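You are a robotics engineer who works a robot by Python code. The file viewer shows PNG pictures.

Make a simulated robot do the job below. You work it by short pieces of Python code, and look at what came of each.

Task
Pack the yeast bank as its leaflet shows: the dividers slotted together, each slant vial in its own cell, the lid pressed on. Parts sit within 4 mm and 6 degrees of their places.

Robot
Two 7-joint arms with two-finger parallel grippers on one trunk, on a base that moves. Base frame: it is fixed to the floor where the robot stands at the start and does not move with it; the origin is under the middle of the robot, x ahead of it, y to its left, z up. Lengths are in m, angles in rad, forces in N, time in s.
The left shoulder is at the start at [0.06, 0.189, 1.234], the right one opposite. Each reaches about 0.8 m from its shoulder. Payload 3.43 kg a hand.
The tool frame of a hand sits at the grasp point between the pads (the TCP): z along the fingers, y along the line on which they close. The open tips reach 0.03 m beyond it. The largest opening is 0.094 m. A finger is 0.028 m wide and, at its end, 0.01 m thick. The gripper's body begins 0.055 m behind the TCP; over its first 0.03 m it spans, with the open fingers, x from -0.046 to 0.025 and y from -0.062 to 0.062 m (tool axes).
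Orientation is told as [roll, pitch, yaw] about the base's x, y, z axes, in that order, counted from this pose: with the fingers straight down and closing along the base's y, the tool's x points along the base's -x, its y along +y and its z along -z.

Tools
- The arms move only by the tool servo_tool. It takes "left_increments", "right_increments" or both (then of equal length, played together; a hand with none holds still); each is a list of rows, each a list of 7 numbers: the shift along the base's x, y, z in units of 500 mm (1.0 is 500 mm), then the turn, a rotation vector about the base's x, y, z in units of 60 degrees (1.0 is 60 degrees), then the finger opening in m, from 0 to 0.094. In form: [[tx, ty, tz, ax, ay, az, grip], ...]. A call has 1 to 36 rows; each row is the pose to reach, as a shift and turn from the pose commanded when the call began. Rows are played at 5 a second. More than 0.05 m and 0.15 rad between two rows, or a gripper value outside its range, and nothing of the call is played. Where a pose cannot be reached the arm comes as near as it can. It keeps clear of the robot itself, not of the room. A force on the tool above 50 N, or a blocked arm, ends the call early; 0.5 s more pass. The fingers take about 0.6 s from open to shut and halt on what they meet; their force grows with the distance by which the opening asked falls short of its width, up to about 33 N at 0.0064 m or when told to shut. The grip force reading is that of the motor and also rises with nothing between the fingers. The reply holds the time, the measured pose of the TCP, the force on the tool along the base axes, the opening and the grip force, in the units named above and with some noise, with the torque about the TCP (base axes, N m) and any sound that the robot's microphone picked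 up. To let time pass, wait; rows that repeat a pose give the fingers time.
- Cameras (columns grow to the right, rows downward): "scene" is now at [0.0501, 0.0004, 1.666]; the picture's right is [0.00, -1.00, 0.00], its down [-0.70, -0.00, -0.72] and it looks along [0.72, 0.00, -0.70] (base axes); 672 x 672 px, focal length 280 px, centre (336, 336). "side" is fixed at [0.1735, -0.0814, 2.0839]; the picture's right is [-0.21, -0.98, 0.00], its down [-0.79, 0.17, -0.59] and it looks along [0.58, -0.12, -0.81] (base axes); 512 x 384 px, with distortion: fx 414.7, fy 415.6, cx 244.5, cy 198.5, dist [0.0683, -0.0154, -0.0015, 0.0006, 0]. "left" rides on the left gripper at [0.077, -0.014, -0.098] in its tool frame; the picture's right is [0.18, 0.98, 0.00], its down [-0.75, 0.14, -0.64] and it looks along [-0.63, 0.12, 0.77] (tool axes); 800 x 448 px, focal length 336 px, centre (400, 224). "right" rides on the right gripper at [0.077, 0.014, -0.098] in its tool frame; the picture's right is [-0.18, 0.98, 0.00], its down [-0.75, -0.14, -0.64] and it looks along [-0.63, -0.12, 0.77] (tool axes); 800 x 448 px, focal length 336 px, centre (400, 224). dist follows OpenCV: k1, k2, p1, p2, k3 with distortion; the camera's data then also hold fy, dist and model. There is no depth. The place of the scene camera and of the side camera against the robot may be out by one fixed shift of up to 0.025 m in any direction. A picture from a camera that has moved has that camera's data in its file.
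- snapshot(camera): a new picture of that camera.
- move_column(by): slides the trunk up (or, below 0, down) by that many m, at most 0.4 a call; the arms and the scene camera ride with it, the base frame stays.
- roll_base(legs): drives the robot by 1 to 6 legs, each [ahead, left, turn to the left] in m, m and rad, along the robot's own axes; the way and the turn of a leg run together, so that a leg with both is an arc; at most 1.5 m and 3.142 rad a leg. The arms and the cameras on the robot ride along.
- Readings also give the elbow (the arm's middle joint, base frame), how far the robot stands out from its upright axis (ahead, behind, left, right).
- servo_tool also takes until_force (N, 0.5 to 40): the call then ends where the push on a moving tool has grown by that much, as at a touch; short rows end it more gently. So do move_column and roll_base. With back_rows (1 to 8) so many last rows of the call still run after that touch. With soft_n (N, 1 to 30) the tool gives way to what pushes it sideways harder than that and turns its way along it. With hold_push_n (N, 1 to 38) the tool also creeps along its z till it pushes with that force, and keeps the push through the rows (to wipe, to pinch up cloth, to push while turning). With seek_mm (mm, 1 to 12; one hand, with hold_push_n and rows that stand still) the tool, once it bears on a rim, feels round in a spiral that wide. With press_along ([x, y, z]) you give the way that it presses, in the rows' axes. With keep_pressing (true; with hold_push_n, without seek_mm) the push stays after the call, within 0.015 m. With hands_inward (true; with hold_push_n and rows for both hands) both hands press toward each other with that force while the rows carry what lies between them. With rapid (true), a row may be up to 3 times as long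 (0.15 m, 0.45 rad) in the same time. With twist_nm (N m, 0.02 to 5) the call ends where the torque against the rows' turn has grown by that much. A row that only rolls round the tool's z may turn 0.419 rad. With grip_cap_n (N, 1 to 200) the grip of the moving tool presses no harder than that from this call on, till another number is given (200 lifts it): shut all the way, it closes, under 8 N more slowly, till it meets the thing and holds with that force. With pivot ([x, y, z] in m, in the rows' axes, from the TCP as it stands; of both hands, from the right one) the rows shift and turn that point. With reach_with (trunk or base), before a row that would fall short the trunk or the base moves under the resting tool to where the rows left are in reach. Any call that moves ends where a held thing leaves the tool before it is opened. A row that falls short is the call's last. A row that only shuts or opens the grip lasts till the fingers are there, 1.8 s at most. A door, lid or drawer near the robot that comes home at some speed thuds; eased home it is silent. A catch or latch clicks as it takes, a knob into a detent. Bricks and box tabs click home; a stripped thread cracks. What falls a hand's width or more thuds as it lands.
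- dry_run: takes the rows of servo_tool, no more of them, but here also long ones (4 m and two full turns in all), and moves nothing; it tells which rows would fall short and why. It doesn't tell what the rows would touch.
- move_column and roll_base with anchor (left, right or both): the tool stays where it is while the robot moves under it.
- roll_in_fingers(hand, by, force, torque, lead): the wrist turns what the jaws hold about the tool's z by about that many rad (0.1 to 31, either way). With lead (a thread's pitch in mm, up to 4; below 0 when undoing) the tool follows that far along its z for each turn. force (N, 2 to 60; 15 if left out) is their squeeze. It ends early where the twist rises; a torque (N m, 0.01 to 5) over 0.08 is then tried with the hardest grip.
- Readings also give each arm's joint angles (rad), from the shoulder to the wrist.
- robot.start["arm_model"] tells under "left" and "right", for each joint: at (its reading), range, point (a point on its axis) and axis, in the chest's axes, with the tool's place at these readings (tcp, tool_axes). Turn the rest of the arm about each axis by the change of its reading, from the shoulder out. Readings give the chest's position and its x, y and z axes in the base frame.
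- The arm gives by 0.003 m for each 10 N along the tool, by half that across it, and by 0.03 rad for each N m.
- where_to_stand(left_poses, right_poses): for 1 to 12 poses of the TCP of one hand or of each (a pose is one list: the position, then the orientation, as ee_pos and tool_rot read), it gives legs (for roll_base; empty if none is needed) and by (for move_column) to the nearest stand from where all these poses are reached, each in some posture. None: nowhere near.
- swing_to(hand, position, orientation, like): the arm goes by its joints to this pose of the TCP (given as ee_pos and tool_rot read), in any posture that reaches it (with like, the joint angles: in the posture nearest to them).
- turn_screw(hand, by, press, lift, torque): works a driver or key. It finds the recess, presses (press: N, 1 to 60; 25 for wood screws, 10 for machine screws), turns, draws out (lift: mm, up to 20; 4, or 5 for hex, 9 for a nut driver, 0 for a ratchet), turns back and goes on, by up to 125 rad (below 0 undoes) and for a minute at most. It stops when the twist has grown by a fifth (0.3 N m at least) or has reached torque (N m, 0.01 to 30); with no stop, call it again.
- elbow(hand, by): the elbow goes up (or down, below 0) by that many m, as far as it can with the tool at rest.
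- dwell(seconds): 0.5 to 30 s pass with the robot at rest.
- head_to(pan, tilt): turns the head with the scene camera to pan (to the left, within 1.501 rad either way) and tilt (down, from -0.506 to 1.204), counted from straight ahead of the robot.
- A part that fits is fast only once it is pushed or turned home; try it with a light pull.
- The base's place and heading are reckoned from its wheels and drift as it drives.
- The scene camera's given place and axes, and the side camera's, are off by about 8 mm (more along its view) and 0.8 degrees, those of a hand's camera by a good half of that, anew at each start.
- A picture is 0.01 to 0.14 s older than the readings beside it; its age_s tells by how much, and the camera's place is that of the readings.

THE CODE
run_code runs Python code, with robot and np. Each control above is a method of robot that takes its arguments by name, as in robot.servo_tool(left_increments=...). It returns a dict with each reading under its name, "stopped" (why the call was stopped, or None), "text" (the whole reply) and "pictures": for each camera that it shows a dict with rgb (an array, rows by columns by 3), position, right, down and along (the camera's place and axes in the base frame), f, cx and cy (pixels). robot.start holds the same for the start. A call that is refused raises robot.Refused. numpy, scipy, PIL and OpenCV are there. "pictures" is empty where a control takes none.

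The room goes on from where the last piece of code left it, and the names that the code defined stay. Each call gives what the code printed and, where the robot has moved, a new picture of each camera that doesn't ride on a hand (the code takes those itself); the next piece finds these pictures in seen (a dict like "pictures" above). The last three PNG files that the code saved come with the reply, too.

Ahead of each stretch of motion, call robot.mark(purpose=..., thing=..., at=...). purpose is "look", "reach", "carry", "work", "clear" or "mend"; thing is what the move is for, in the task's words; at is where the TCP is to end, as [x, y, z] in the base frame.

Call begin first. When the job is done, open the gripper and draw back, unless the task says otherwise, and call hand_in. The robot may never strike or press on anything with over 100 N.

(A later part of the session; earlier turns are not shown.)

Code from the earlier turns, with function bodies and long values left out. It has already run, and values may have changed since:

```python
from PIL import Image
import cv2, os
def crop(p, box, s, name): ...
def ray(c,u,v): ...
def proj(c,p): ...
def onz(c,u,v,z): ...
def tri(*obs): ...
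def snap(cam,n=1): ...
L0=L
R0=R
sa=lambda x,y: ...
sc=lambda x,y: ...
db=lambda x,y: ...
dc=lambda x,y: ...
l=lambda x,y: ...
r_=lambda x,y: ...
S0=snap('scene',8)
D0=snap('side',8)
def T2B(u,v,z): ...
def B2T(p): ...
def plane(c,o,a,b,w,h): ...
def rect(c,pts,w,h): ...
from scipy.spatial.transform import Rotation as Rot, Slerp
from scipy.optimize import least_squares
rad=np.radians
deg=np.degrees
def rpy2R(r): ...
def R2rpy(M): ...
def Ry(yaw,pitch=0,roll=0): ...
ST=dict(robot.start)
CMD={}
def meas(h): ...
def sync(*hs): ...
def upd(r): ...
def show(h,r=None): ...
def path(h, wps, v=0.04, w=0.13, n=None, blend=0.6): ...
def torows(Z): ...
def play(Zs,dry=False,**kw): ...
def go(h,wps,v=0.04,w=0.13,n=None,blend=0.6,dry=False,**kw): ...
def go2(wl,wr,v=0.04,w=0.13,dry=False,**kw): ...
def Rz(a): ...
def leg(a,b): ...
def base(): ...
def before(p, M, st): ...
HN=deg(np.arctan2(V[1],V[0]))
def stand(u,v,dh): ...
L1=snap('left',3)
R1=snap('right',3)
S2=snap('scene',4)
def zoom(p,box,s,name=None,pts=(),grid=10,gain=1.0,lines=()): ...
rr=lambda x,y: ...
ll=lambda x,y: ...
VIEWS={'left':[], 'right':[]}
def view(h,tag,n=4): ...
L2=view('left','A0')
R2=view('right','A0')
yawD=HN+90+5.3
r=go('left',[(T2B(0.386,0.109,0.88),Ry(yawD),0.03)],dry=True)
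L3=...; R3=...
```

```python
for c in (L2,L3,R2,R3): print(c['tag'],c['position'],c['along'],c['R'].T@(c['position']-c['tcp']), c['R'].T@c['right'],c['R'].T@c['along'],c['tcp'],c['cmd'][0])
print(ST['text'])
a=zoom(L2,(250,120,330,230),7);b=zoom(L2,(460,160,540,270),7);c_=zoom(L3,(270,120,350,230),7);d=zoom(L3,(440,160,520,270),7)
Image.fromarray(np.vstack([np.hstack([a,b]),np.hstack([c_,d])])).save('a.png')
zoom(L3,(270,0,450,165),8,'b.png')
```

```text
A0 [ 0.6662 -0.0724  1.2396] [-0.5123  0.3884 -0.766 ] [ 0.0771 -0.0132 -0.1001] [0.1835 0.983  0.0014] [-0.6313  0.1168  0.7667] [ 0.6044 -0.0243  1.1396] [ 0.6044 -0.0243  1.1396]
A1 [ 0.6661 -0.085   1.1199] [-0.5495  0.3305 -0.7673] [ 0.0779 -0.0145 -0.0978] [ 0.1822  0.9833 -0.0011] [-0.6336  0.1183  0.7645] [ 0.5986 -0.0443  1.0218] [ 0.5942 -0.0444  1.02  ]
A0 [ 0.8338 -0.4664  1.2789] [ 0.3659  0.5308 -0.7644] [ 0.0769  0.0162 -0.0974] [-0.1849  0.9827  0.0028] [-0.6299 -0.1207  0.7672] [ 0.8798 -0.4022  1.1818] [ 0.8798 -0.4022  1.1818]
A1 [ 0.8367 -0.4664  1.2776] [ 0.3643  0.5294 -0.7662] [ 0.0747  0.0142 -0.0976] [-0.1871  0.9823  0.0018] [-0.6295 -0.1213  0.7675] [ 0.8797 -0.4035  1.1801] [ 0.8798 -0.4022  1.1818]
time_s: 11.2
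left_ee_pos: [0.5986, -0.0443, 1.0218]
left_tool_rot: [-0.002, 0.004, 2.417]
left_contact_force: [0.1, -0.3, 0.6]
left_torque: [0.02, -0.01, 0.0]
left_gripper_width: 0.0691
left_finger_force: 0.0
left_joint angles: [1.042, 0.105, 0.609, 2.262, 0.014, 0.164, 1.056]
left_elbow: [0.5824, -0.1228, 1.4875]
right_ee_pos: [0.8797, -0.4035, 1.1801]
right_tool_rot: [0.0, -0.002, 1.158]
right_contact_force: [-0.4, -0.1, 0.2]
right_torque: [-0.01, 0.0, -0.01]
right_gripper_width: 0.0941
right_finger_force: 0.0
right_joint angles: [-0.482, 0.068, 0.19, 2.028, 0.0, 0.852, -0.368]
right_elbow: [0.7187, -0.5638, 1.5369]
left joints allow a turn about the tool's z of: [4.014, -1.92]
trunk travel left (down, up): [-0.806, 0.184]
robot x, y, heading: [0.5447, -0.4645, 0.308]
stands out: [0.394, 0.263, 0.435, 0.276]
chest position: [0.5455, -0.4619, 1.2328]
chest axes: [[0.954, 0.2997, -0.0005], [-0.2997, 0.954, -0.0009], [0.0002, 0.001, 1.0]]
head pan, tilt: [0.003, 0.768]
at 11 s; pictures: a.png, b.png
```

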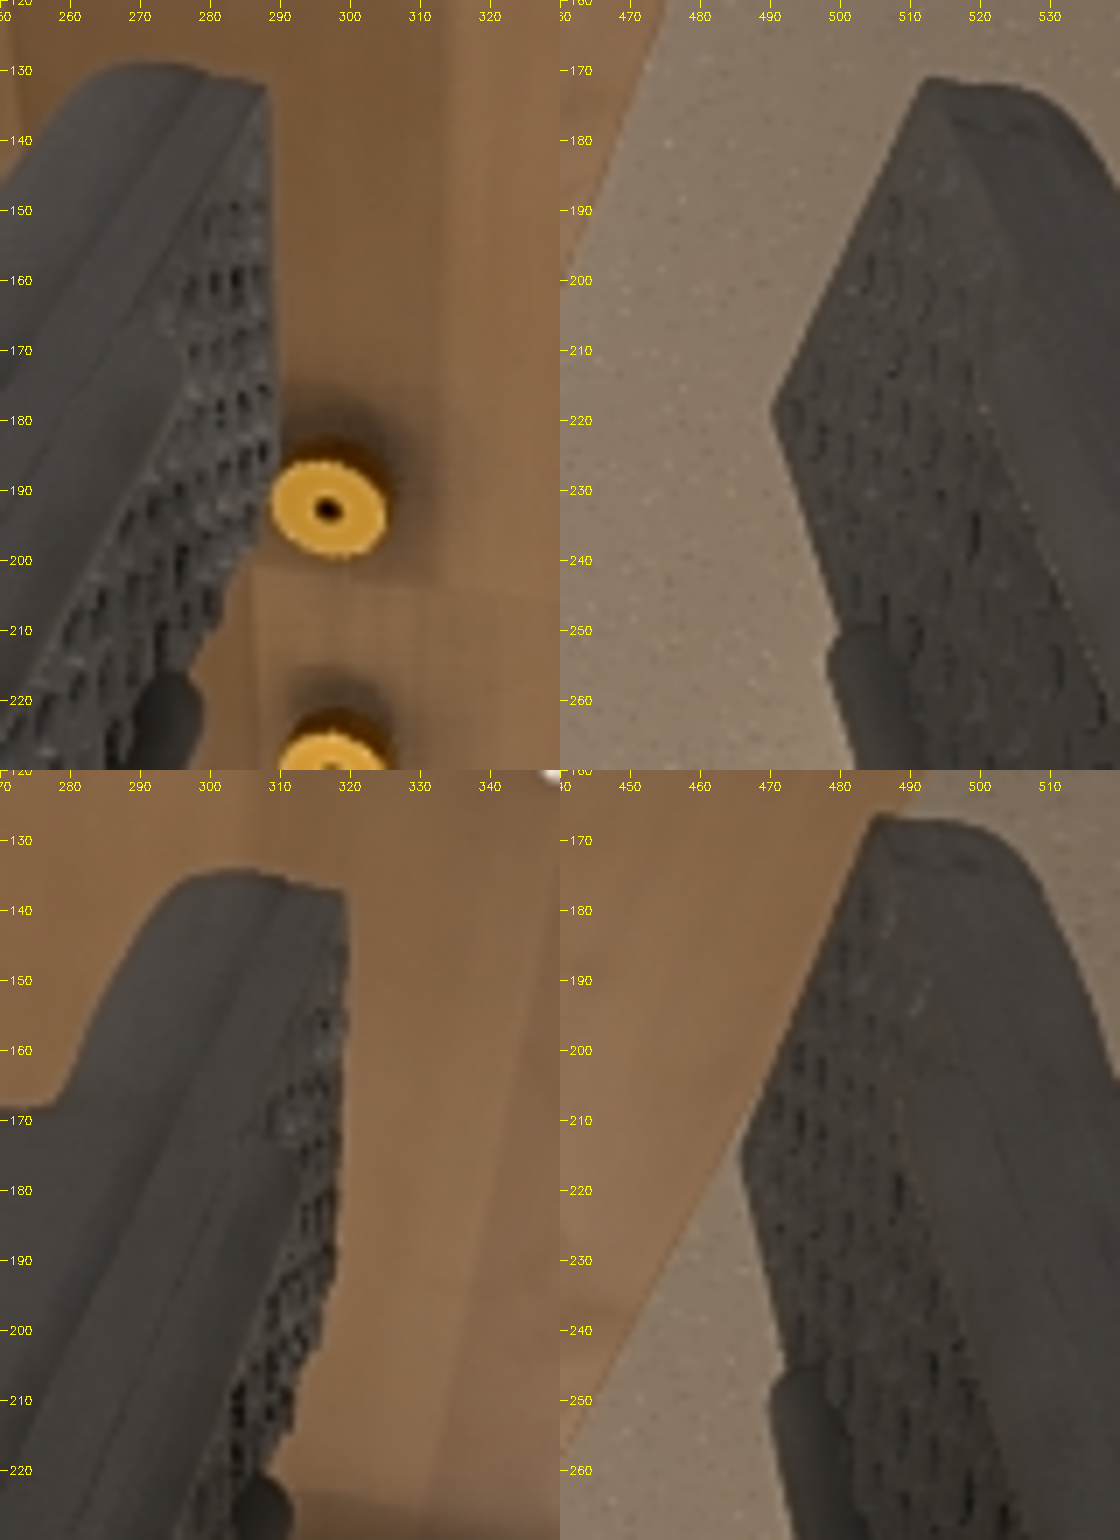

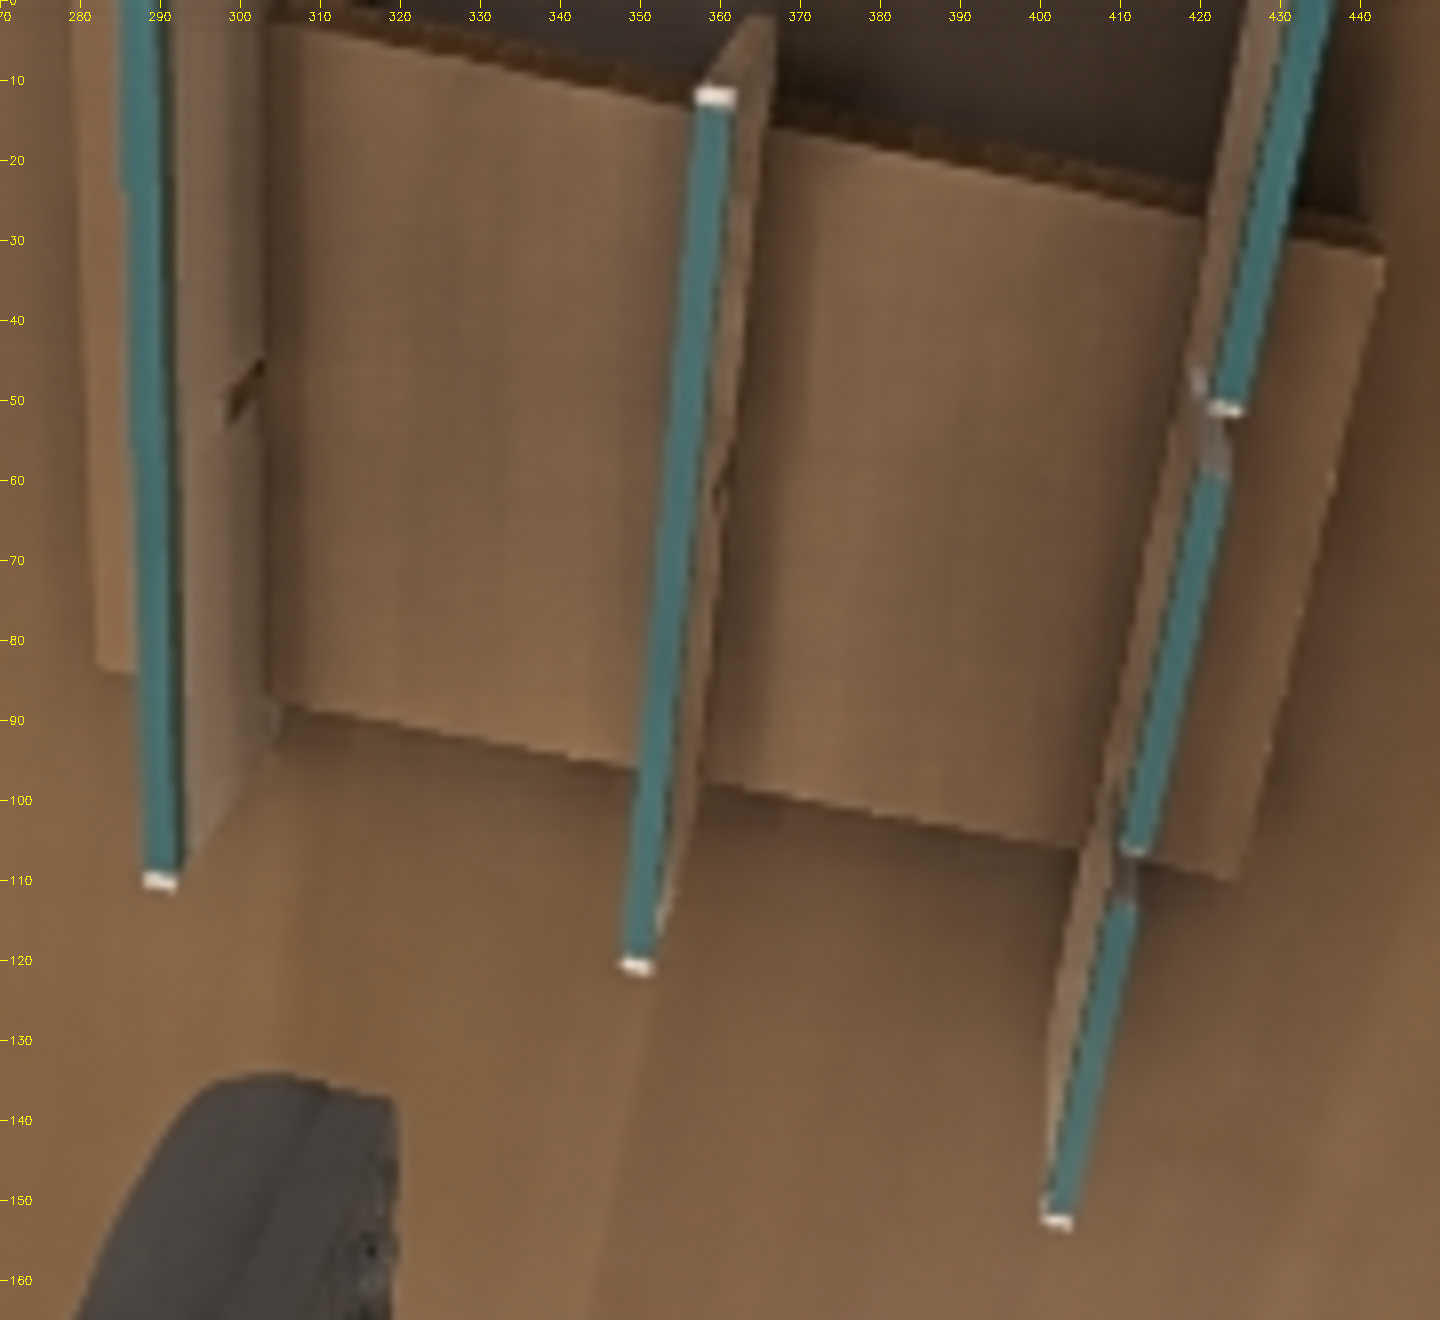

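```python
MNT={}
for h,s in (('left',1),('right',-1)):
    rt=np.array([s*0.184,0.9829,0]);rt/=np.linalg.norm(rt); hz=np.array([-rt[1],rt[0],0]); al=hz*0.6419+np.array([0,0,np.sqrt(1-.6419**2)]); dn=np.cross(al,rt)
    MNT[h]=(np.array([0.0767,-s*0.0144,-0.0982]),np.stack([rt,dn,al],1))
def camR(c):
    M=np.stack([c['right'],c['down'],c['along']],1); u,_,vt=np.linalg.svd(M); return u@vt
def toolfrom(c,h):
    Rt=camR(c)@MNT[h][1].T; return c['position']-Rt@MNT[h][0],Rt
for c,h in ((L0,'left'),(R0,'right'),(L2,'left'),(L3,'left'),(R2,'right'),(R3,'right')):
    p,M=toolfrom(c,h);print(p,deg(R2rpy(M)))
def tiles(items,name,half=16,s=10,cols=4,gain=1.0,grid=5):
    ims=[]
    for c,u,v in items:
        x0=int(round(u))-half;y0=int(round(v))-half
        ims.append(zoom(c,(x0,y0,x0+2*half,y0+2*half),s,pts=[(u,v)],grid=grid,gain=gain))
    while len(ims)%cols: ims.append(np.zeros_like(ims[0]))
    Image.fromarray(np.vstack([np.hstack(ims[i:i+cols]) for i in range(0,len(ims),cols)])).save(name)
gl=[(193.5,320.0),(612,365),(298.7,331.5),(527.7,356),(107,375),(676,425),(288.3,132),(512,170.8),(290,181),(490.2,218.6)]
gr=[(187,334),(586,290),(267,326),(485.7,301.5),(126,388.5),(697,316),(287.7,161),(506.5,122.5),(307.5,208),(505.5,178)]
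tiles([(L0,*q) for q in gl],'a.png',half=19,s=8,cols=5,gain=1.5);tiles([(R0,*q) for q in gr],'b.png',half=19,s=8,cols=5,gain=1.5)
```

```text
[0.4107 0.1957 1.0045] [-0.0516  0.1339 -0.0068]
[ 0.3633 -0.1952  1.0617] [-0.0547  0.1048 -0.0065]
[ 0.6039 -0.0252  1.1415] [ -0.0187  -0.0777 132.266 ]
[ 0.5993 -0.0449  1.0216] [ -0.0133   0.0453 138.3777]
[ 0.8783 -0.4019  1.181 ] [-0.2646 -0.1643 66.2973]
[ 0.881  -0.4021  1.1795] [-0.09   -0.0366 66.1669]
at 11 s; pictures: a.png, b.png
```

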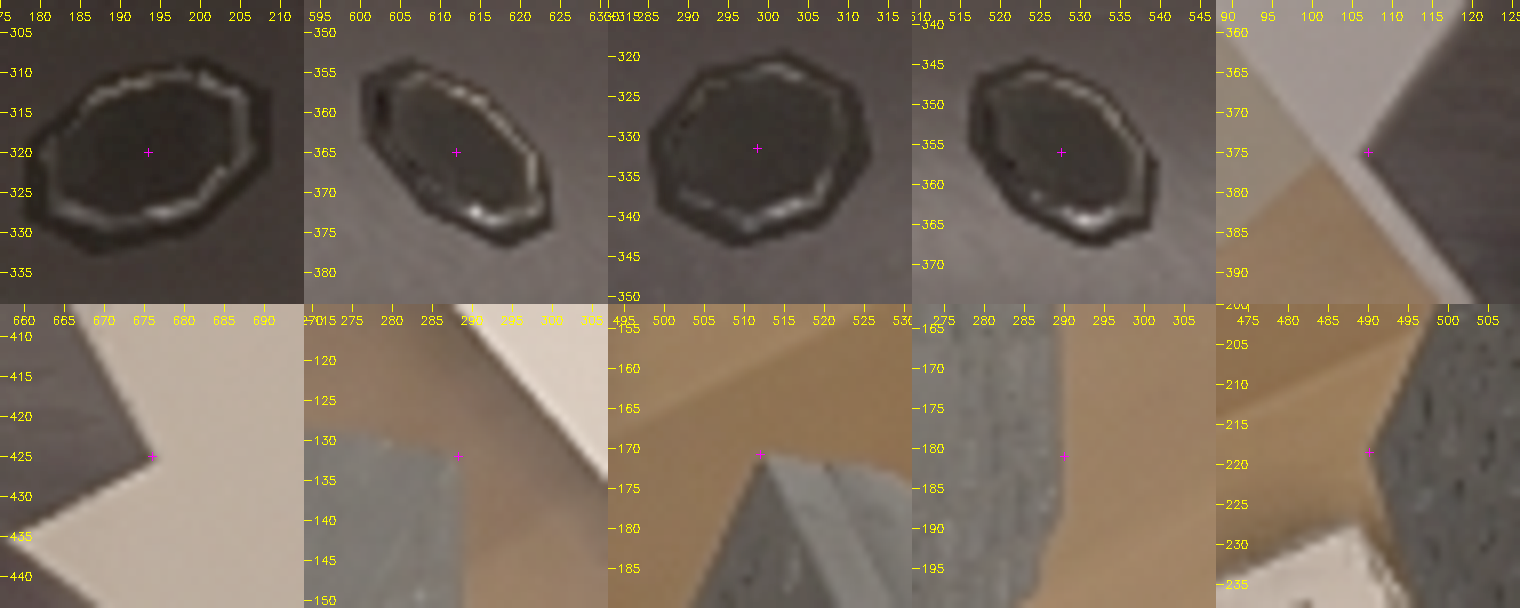

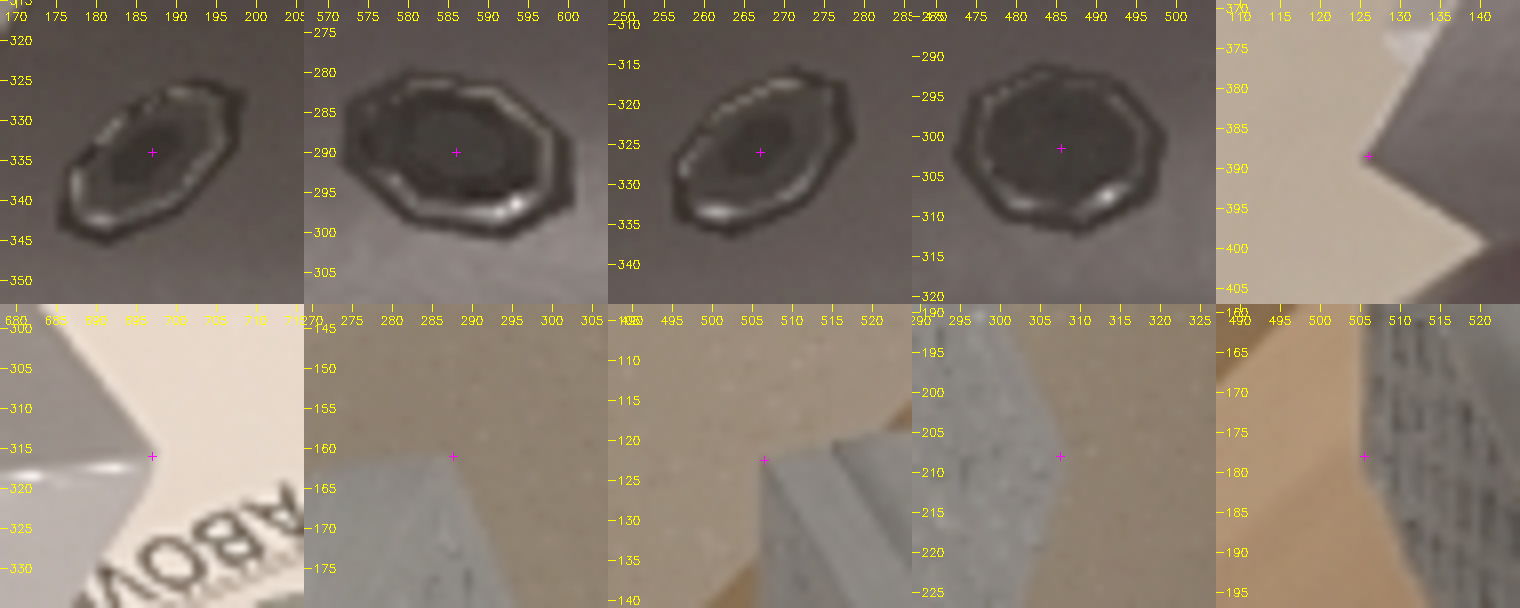

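```python
# camera data noise test
g=lambda c:cv2.cvtColor(c['rgb'],cv2.COLOR_RGB2GRAY)
pts=np.float32([[761,146],[723,173],[171,101],[256,9],[363,70],[135,56],[754,232]])
q,st,_=cv2.calcOpticalFlowPyrLK(g(R2),g(R3),pts.reshape(-1,1,2),None,winSize=(15,15),maxLevel=1)
for a,b in zip(pts,q[:,0]): print(b-a, proj(R3,onz(R2,*a,0.84))-a)
gl=[(193.5,320.4),(612,365),(298.9,331.6),(527.9,356),(105.6,375.2),(676.6,425.2),(288.3,132),(512,170.8),(289.7,186),(490.0,218.4)]
gr=[(186.7,335),(586.2,290),(267.2,326),(485.5,301.8),(125.2,388.7),(665,339),(287.7,161),(506.2,122.3),(307.7,208),(505.0,178)]
def pm(h,e,X):
    p=MNT[h][0]+e[:3]; M=Rot.from_rotvec(e[3:]).as_matrix()@MNT[h][1]; q=(np.array(X)-p)@M
    return np.array([400+335.6*q[0]/q[2],224+335.6*q[1]/q[2]])
def gripres(x):
    out=[]; X=x[12:].reshape(5,3)
    for h,e,G in (('left',x[:6],gl),('right',x[6:12],gr)):
        for k in range(5):
            for j,s in enumerate((-1,1)):
                sg=np.array([.5,.5])
                if k==2: sg=sg*2
                if k==4: sg=np.array([.5,4 if (h=='left')==(j==0) else 1])
                out+=list((pm(h,e,X[k]*[1,s,1])-G[2*k+j])/sg)
        out+=list(e[:3]/0.003)+list(e[3:]/rad(0.3))
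    for s,uv in ((-1,(319.5,137.3)),(1,(484.5,166.0))): out+=list((pm('left',x[:6],(X[3]-[0,.0126,0])*[1,s,1])-uv)/.7)
    out+=[(X[3,1]-.0471)/.0005,(X[4,1]-X[3,1])/.0002,(X[3,2]-X[4,2])/.0005]
    return np.array(out)
x0=np.r_[np.zeros(12),.025,.04,-.06,.025,.02,-.06,.025,.05,-.07,.012,.047,.03,-.012,.047,.03]
s=least_squares(gripres,x0,x_scale=0.001);XG=s.x
print(s.x[:3]*1e3,deg(s.x[3:6]),s.x[6:9]*1e3,deg(s.x[9:12]));print(s.x[12:].reshape(5,3)*1e3);print(s.fun.round(1))
print(np.sqrt(np.diag(np.linalg.inv(s.jac.T@s.jac)))[:12]*1e3)
```

```text
[ 1.3065 -0.4534] [ 2.3373 -0.8123]
[ 0.8008 -0.4038] [ 2.2306 -0.5856]
[ 0.3609 -0.0708] [0.3191 0.8841]
[ 0.5425 -0.3803] [0.6714 0.1799]
[ 0.8676 -0.4288] [1.0976 0.1355]
[ 0.2278 -0.1477] [0.1535 0.7792]
[ 0.9   -0.233] [ 2.2892 -0.4673]
[1.1307 0.8088 2.5807] [ 0.2868 -0.0224 -0.1119] [-1.1307  1.0288 -2.5807] [0.0614 0.0527 0.0585]
[[ 22.986   39.1303 -62.5237]
 [ 22.9065  21.4994 -62.4958]
 [ 22.4623  46.746  -72.5513]
 [ 12.505   47.3987  30.8067]
 [-13.9308  47.3845  30.6243]]
[-0.3 -0.4  0.2 -0.   0.   0.  -0.1  0.1  0.4  0.6 -0.1 -0.2 -0.2 -0.
 -0.3  0.1 -0.3  0.2  0.4 -0.6  0.4  0.3  0.9  1.  -0.1 -0.4  0.2 -0.
 -0.3  0.5  0.   0.2  0.  -0.3 -0.1  0.1  0.4 -0.5 -1.4 -0.6 -0.3  0.6
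  1.2 -0.1  0.6 -0.1 -0.4  0.3 -0.9  0.2  0.2  0.2  0.7  0.3 -0.6  0.
  0.6 -0.1  0.4]
[2.123  0.3855 2.1228 1.5931 3.8316 2.3364 2.123  0.4223 2.1228 1.7926
 3.8298 2.3671]
at 11 s; pictures: none, as the robot has not moved
```

```python
ERR={'left':XG[:6]+[.0007,0,0,0,0,0],'right':XG[6:12]+[.0007,0,0,0,0,0]}
def setcam(c,p,M):
    h=c['h'];e=ERR[h]; C=M@Rot.from_rotvec(e[3:]).as_matrix()@MNT[h][1]
    c['p'],c['M']=p,M; c['position']=p+M@(MNT[h][0]+e[:3]); c['right'],c['down'],c['along']=C.T
def fix(c):
    if 'p0' not in c:
        p,M=toolfrom(c,c['h']); c['p0']=(p+c['tcp'])/2; c['M0']=Rot.from_matrix([M,c['R']]).mean().as_matrix()
    setcam(c,c['p0'],c['M0']); return c
for h in VIEWS:
    for c in VIEWS[h]: fix(c)
_view=view
def view(h,tag,n=4):
    c=fix(_view(h,tag,n)); print('view',tag,'T',B2T(c['p']),'rpy',deg(R2rpy(c['M'])).round(2),'vs cmd',((c['p']-CMD[h][0])*1e3).round(1)); return c
for a,b,c_ in [((425.3,92.7),(402.2,152.8),(761,146.6)),((429.7,56.3),(411,109.7),(736.3,143.2)),((435.2,11.6),(422.5,55.5),(709.7,139.9)),((384.4,70.4),(349.5,120.7),(723.4,173.5)),((340.6,66.6),(290,110.1),(701.5,198.7))]:
    p,e=tri((L2,*a),(L3,*b),(R2,*c_));print(B2T(p),e)
zt=0.862
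a=onz(L3,411,109.7,zt);b=onz(L3,422.5,55.5,zt);e0=onz(L3,402.2,152.8,zt);e1=onz(L3,433.7,0,zt)
cen=(a+b)/2; yw=deg(np.arctan2(*(e0-e1)[1::-1]));print(B2T(cen),yw)
CMD['left']=(L3['p'],L3['M'])
go('left',[([*cen[:2],0.918],Ry(yw),0.03)],v=0.03); L4=view('left','A2')
zoom(L4,(250,0,550,300),4.5,'a.png',grid=20)
R4=view('right','A2');zoom(R4,(640,90,800,260),7,'b.png')
```

```text
[0.3361 0.1055 0.8687] [0.0005, 0.0001, 0.0004]
[0.3719 0.1088 0.868 ] [0.0005, 0.0003, 0.0002]
[0.4101 0.1124 0.868 ] [0.0004, 0.0001, 0.0003]
[0.351  0.1519 0.8686] [0.0004, 0.0002, 0.0002]
[0.3467 0.1965 0.8684] [0.0002, 0.0002, 0.0]
[0.3895 0.11   0.862 ] 138.82301257824508
left pos [ 0.5884 -0.0559  0.9174] T [0.3864 0.1059 0.9174] rpy [  0.11  -0.34 138.83] F [0.6, 0.3, 0.7] Tq [0.0, 0.03, 0.02] w 0.03 gf 0.0 stop None t 12.9
view A2 T [0.3865 0.1059 0.9176] rpy [  0.05  -0.36 138.82] vs cmd [-5.  -0.7 -0.4]
view A2 T [0.8391 0.081  1.1798] rpy [-0.05 -0.14 66.26] vs cmd [ 0.6 -0.4 -2. ]
at 13 s; pictures: scene, side, a.png, b.png
```

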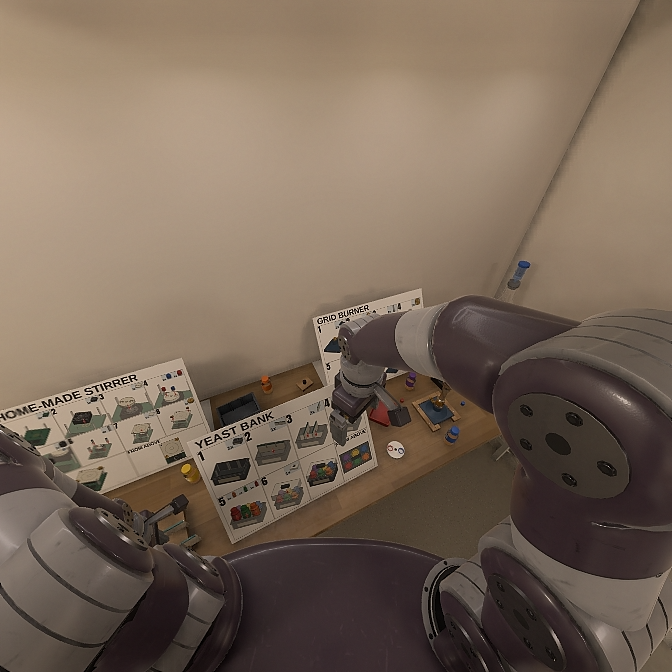

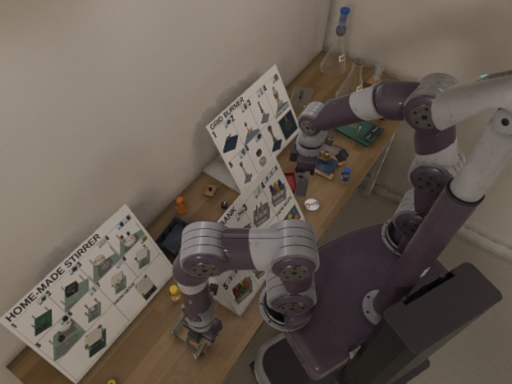

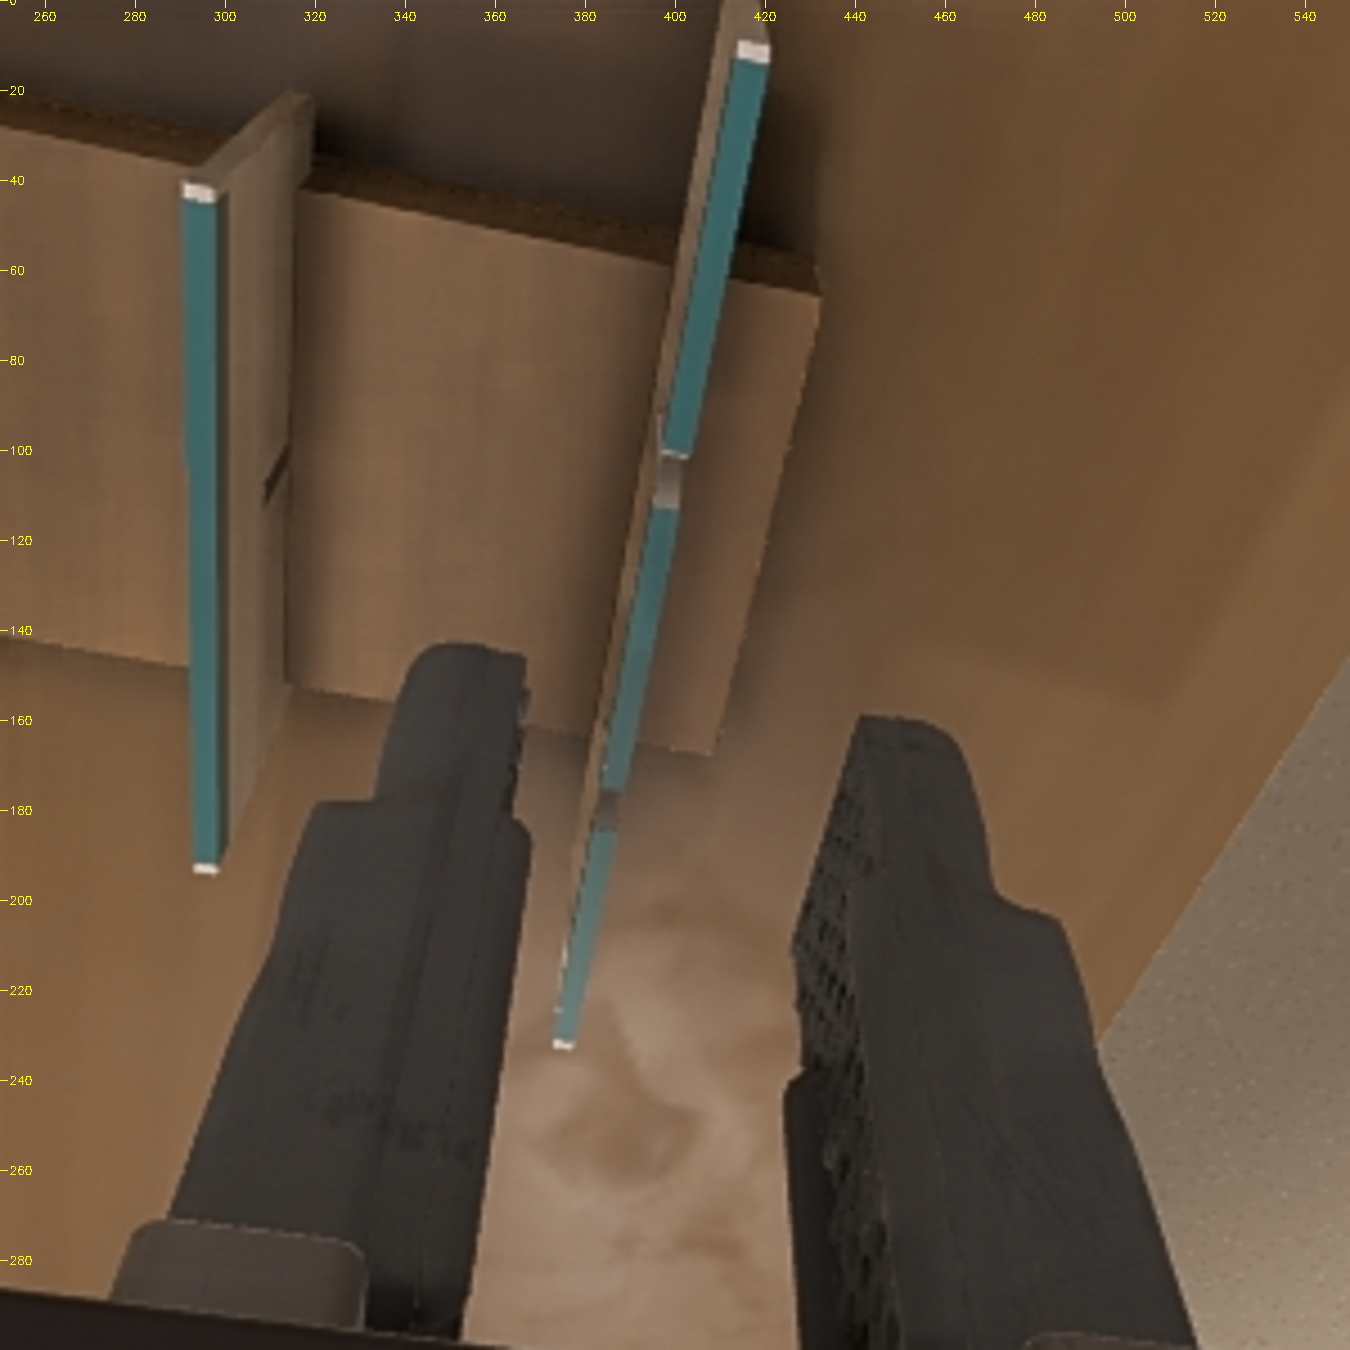

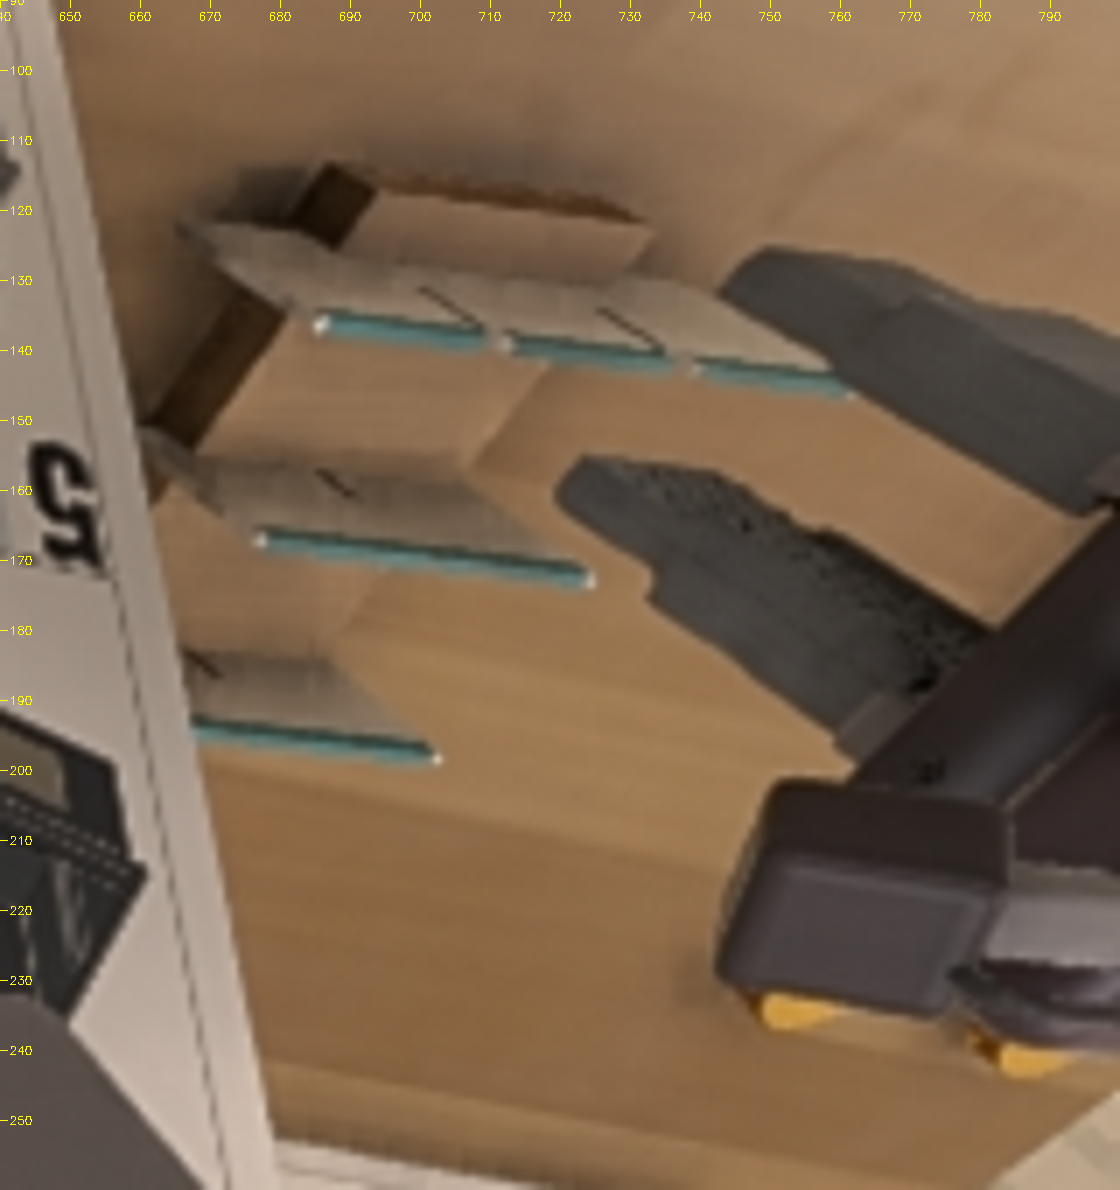

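```python
print(ST['text'])
def intool(c,p): return c['M'].T@(np.array(p)-c['p'])
for a,b,c_,d in [((425.3,92.7),(402.2,152.8),(761,146.6),(375.2,232)),((429.7,56.3),(411,109.7),(736.3,143.2),(385,180)),((435.2,11.6),(422.5,55.5),(709.7,139.9),(399,107.3)),((384.4,70.4),(349.5,120.7),(723.4,173.5),(295.8,193))]:
    p,e=tri((L2,*a),(L3,*b),(R2,*c_),(L4,*d));p2,e2=tri((L2,*a),(L3,*b),(L4,*d));print(B2T(p),e,B2T(p2),e2)
for zt in (0.865,0.868):
    print(zt)
    for uv in [(417.8,9.3),(399.9,101.9),(398,112.7),(386,175.7),(384.3,184.3),(375,233),(294.2,40.6),(295.8,194)]:
        print((intool(L4,onz(L4,*uv,zt))*1e3).round(1))
# bottom corner of short divider, for its height
top=onz(L4,294.2,40.6,0.867)
for z in (0.82,0.825,0.83,0.835): print(z,proj(L4,[top[0],top[1],z]),proj(R4,[top[0],top[1],z]))
top=onz(R4,685.6,136.4,0.867)
for z in (0.82,0.825,0.83,0.835): print(z,proj(R4,[top[0],top[1],z]))
```

```text
time_s: 12.9
left_ee_pos: [0.5884, -0.0559, 0.9174]
left_tool_rot: [0.002, -0.006, 2.423]
left_contact_force: [0.6, 0.3, 0.7]
left_torque: [0.0, 0.03, 0.02]
left_gripper_width: 0.03
left_finger_force: 0.0
left_joint angles: [1.068, 0.063, 1.265, 1.801, -0.51, 0.01, 1.56]
left_elbow: [0.583, -0.0983, 1.3935]
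right_ee_pos: [0.8798, -0.4034, 1.1801]
right_tool_rot: [0.0, -0.004, 1.158]
right_contact_force: [0.3, -0.5, -0.5]
right_torque: [-0.01, 0.0, 0.01]
right_gripper_width: 0.0941
right_finger_force: 0.0
right_joint angles: [-0.482, 0.138, 0.047, 2.105, 0.0, 0.848, -0.368]
right_elbow: [0.719, -0.5652, 1.538]
left joints allow a turn about the tool's z of: [6.283, -4.712]
trunk travel left (down, up): [-0.806, 0.184]
robot x, y, heading: [0.5447, -0.4645, 0.308]
stands out: [0.394, 0.263, 0.435, 0.276]
chest position: [0.5471, -0.4614, 1.2302]
chest axes: [[0.954, 0.2997, -0.0006], [-0.2997, 0.954, -0.001], [0.0002, 0.0011, 1.0]]
head pan, tilt: [0.003, 0.768]
[0.336  0.1055 0.8684] [0.0006, 0.0, 0.0004, 0.0004] [0.3353 0.1052 0.867 ] [0.0004, 0.0001, 0.0003]
[0.3719 0.1089 0.8679] [0.0006, 0.0003, 0.0002, 0.0002] [0.3716 0.1087 0.8671] [0.0005, 0.0003, 0.0003]
[0.4101 0.1125 0.868 ] [0.0005, 0.0001, 0.0002, 0.0002] [0.4101 0.1124 0.868 ] [0.0004, 0.0001, 0.0003]
[0.351  0.1519 0.8684] [0.0005, 0.0002, 0.0002, 0.0003] [0.3506 0.1519 0.8676] [0.0004, 0.0002, 0.0002]
0.865
[61.  -4.3 52.3]
[25.7 -4.4 52.5]
[20.7 -4.3 52.5]
[-13.   -4.3  52.7]
[-18.4  -4.4  52.8]
[-53.3  -4.4  53. ]
[ 41.7 -49.9  52.3]
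[-33.6 -50.1  52.8]
0.868
[61.4 -4.4 49.3]
[26.8 -4.6 49.5]
[21.9 -4.5 49.5]
[-11.2  -4.5  49.7]
[-16.4  -4.6  49.7]
[-50.6  -4.6  50. ]
[ 42.4 -49.2  49.3]
[-31.3 -49.4  49.8]
0.82 [317.4653  18.9004] [656.7347 151.7123]
0.825 [315.4774  20.7545] [658.6769 153.3029]
0.83 [313.3942  22.6975] [660.6488 154.9179]
0.835 [311.2085  24.7361] [662.6511 156.5577]
0.82 [664.1589 121.772 ]
0.825 [666.2852 123.2226]
0.83 [668.4461 124.6969]
0.835 [670.6425 126.1954]
at 13 s; pictures: none, as the robot has not moved
```

```python
ZD=0.8675
CMD['left']=(L4['p']*0.5+0.5*(CMD['left'][0]-(L3['p']-L3['cmd'][0])),CMD['left'][1])
cen=(onz(L4,417.8,9.3,ZD)+onz(L4,375,233,ZD))/2;print(B2T(cen))
go('left',[([*cen[:2],0.905],None,None),([*cen[:2],0.880],None,0.022)],v=0.015); L5=view('left','A3')
zoom(L5,(250,0,550,300),4.5,'a.png',grid=20,pts=[pm('left',ERR['left'],[x,0,L5['p'][2]-ZD]) for x in (-.0562,-.0191,0,.0191,.0562)])
print(ST['left_joint angles'])
```

```text
[0.3909 0.1108 0.8675]
left pos [ 0.5955 -0.0559  0.8797] T [0.3913 0.1111 0.8797] rpy [  0.23  -0.29 138.71] F [0.4, 0.6, -0.4] Tq [-0.01, -0.03, 0.04] w 0.0229 gf 0.0 stop None t 14.1
view A3 T [0.3922 0.11   0.8791] rpy [  0.23  -0.3  138.72] vs cmd [ 0.2 -1.5 -0.9]
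[1.031, 0.101, 1.463, 1.566, -0.487, 0.014, 1.573]
at 14 s; pictures: scene, side, a.png
```

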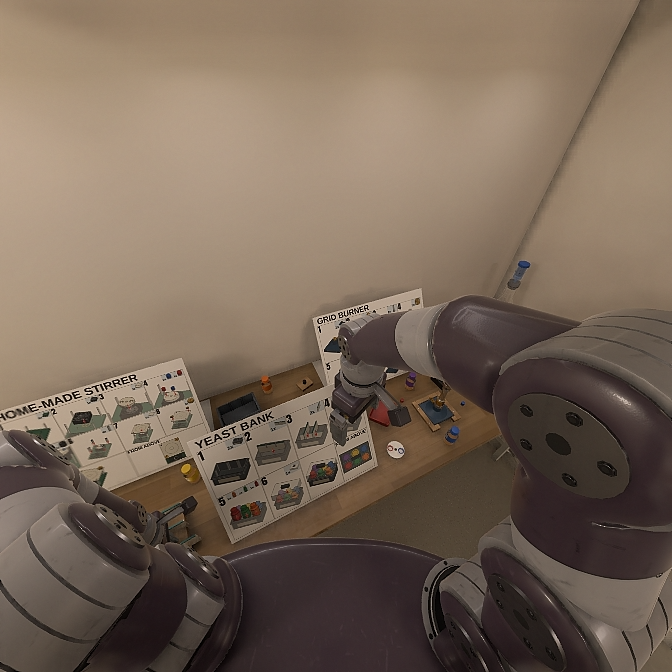

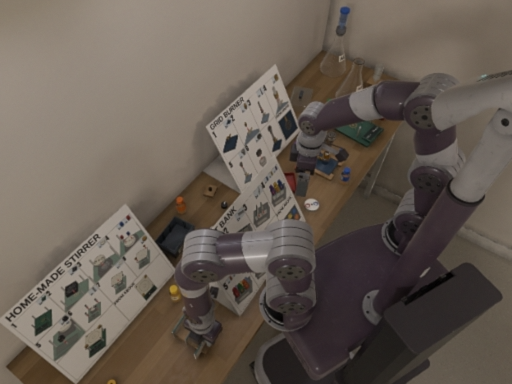

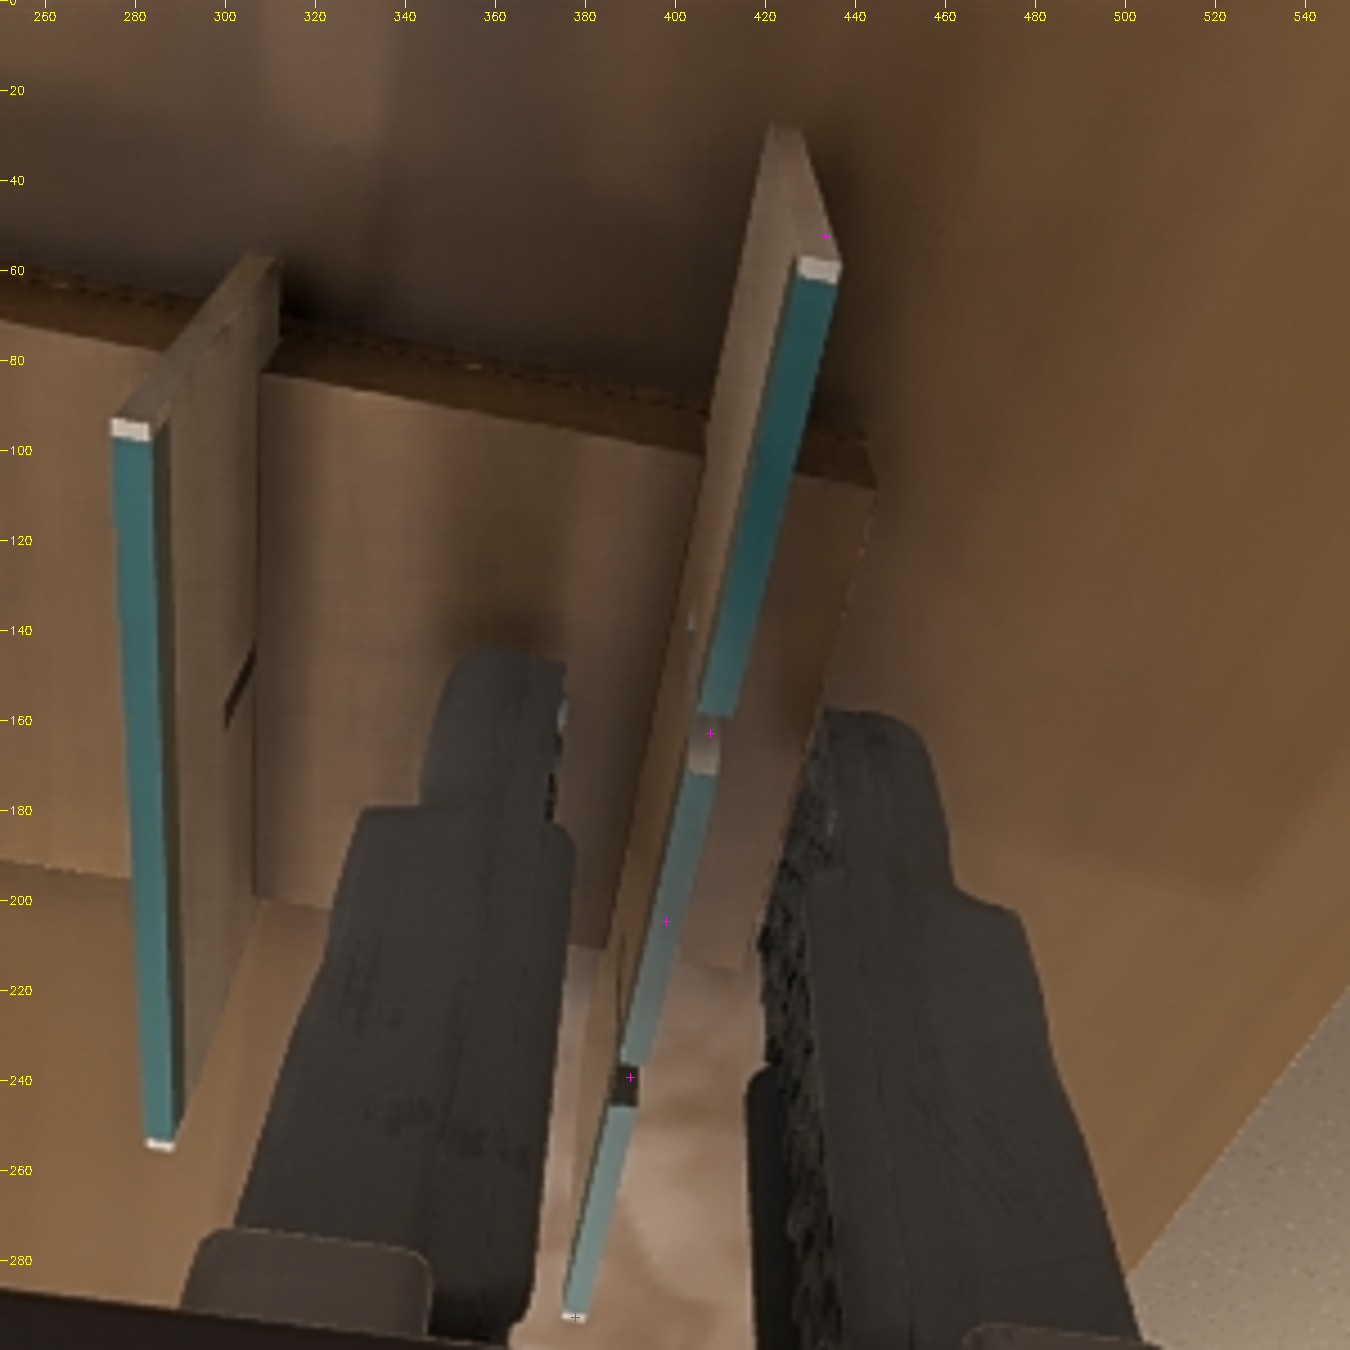

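```python
def grip(h,w,n=1,**kw):
    Z=np.zeros((n,7));Z[:,6]=w; return play({h:Z},**kw)
grip('left',0.0); L6=view('left','A4')
zoom(L6,(300,0,500,300),4,'a.png',grid=20)
# calibrate scene and side cameras on points known from the hand cameras
def shifted(c,e):
    d=dict(c); C=camR(c); d['position']=c['position']+C@e[:3]; d['right'],d['down'],d['along']=(C@Rot.from_rotvec(e[3:]).as_matrix()).T; return d
for c,h,t,M in ((L0,'left',robot.start['left_ee_pos'],robot.start['left_tool_rot']),(R0,'right',robot.start['right_ee_pos'],robot.start['right_tool_rot']),(R1,'right',[0.338,-0.0434,1.1809],rad([-.06,-.23,48.93]))):
    c['h']=h;c['tcp']=np.array(t);c['R']=rpy2R(M);fix(c)
s2=lambda x,y:(S2,60+x/5,340+y/5); r1=lambda x,y:(R1,800-x/2,448-y/2)
OBS={'plate far':[sc(440,635),l(654,316),r_(1513,237),r1(731,508),ll(707,372),rr(27,512)],
'plate r':[sc(546,757),l(402,22),r_(1388,64),r1(735,664),ll(882,398)],
'leaf bl':[sa(325,843),db(441,742),r1(1176,595),rr(311,733),s2(866,1021)],
'leaf br':[sa(573,615),db(704,362),rr(958,881),(S2,377.5,466)],
's1':[sc(617,507),db(230,840),(L3,349.5,120.7),(L4,295.8,193),(R2,723.4,173.5),s2(455,996)],
's2':[sc(574,473),db(170,810),(L3,290,110.1),(R2,701.5,198.7),s2(446,899)],
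'leaf tl':[sa(220,543),db(253,482),s2(637,512)],
'stir tr':[sc(503,47),(D0,126,205),s2(612,91)],
'stir br':[sc(611,325),db(184,564)],
'stir bl':[(L3,169.5,256),rr(123,366),r1(639,386)],
'yellow':[sa(121,708),db(174,632),s2(634,644)],
'orange':[sa(174,490),db(198,277),s2(1027,194)],
'purple':[sa(556,405),db(667,55),rr(1401,621)],
'blue':[sa(722,487),db(868,160),(S2,455.5,431)],
'green':[sa(665,320),dc(360,452)],'red':[sa(823,328),dc(578,430)],
'burner tl':[sa(296,270),(D0,207,126),(S2,312.7,318.3)],'burner tr':[sa(518,171),dc(114,288),(S2,421.5,289)],'burner br':[sa(567,397),dc(230,582),rr(1518,628)],
'box br':[sa(158,535),db(180,347),s2(962,262)],'box bl':[db(103,443),s2(782,343)],
'box fr':[sa(212,568),db(260,383)],'box fl':[sa(137,620),db(186,487)],
'tab fr':[sa(962,347),dc(783,401)],'tab br':[sa(637,230),dc(328,228)]}
def cams(x,obs): return [(shifted(c,x[:6]) if (c is S0 or c is S2) else shifted(c,x[6:]) if c is D0 else c,u,v) for c,u,v in obs]
def res(x):
    o=[]
    for k,obs in OBS.items():
        ob=cams(x,obs);p,_=tri(*ob)
        for c,u,v in ob:o+=list(proj(c,p)-[u,v])
    return np.r_[o,x[:3]/.015,x[3:6]/.012,x[6:9]/.015,x[9:]/.012]
s=least_squares(res,np.zeros(12),x_scale=.01,loss='soft_l1');XS=s.x;print(XS,np.abs(s.fun).mean())
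PT={}
for k,obs in OBS.items():
    p,e=tri(*cams(XS,obs));PT[k]=p;print(k,B2T(p),e)
```

```text
left pos [ 0.5965 -0.0569  0.8794] T [0.3927 0.1111 0.8794] rpy [  0.23  -0.29 138.71] F [0.4, 0.0, -0.2] Tq [0.03, -0.01, -0.02] w 0.0014 gf 33.3 stop None t 14.7
view A4 T [0.3927 0.1106 0.8796] rpy [  0.31  -0.31 138.73] vs cmd [ 1.1 -1.5 -0.4]
[ 0.0004 -0.0043 -0.0017 -0.0001  0.0025 -0.0056  0.002  -0.0068  0.0021
 -0.0019 -0.005  -0.0029] 0.5918146902665247
plate far [0.172  0.173  0.8288] [0.0012, 0.003, 0.0044, 0.0022, 0.0031, 0.0017]
plate r [0.1714 0.0406 0.8303] [0.0014, 0.0032, 0.0032, 0.0018, 0.0045]
leaf bl [0.508  0.0738 0.8161] [0.001, 0.0019, 0.0018, 0.0017, 0.0015]
leaf br [0.9305 0.0806 0.825 ] [0.0007, 0.0006, 0.001, 0.0013]
s1 [0.3464 0.1519 0.862 ] [0.0043, 0.0036, 0.0017, 0.0011, 0.0029, 0.0028]
s2 [0.3408 0.1994 0.8613] [0.0011, 0.0003, 0.0026, 0.0018, 0.001]
leaf tl [0.5054 0.2261 1.0803] [0.0019, 0.0012, 0.0008]
stir tr [0.5126 0.4906 1.0786] [0.0002, 0.0019, 0.0018]
stir br [0.5136 0.3431 0.8087] [0.001, 0.001]
stir bl [0.0807 0.3449 0.8118] [0.0014, 0.0028, 0.0028]
yellow [0.4417 0.2783 0.8829] [0.0017, 0.0018, 0.0006]
orange [0.7142 0.4872 0.8795] [0.0006, 0.0009, 0.0004]
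purple [1.1936 0.2816 0.8787] [0.0033, 0.0012, 0.0034]
blue [1.1739 0.053  0.8886] [0.0023, 0.0011, 0.0033]
green [1.4804 0.2918 0.8897] [0.0015, 0.0015]
red [1.6268 0.1348 0.8875] [0.0002, 0.0002]
burner tl [0.9065 0.4945 1.0828] [0.0015, 0.0019, 0.0006]
burner tr [1.3384 0.4897 1.0755] [0.002, 0.0005, 0.0018]
burner br [1.34   0.3386 0.8057] [0.0027, 0.0012, 0.0016]
box br [0.6586 0.4606 0.8612] [0.0044, 0.0028, 0.003]
box bl [0.54   0.4444 0.8722] [0.0009, 0.0009]
box fr [0.6723 0.3837 0.851 ] [0.0012, 0.0012]
box fl [0.5511 0.3691 0.8591] [0.0028, 0.0028]
tab fr [1.8646 0.0034 0.8207] [0.0012, 0.0012]
tab br [1.8707 0.53   0.8176] [0.0024, 0.0024]
at 15 s; pictures: scene, side, a.png
```

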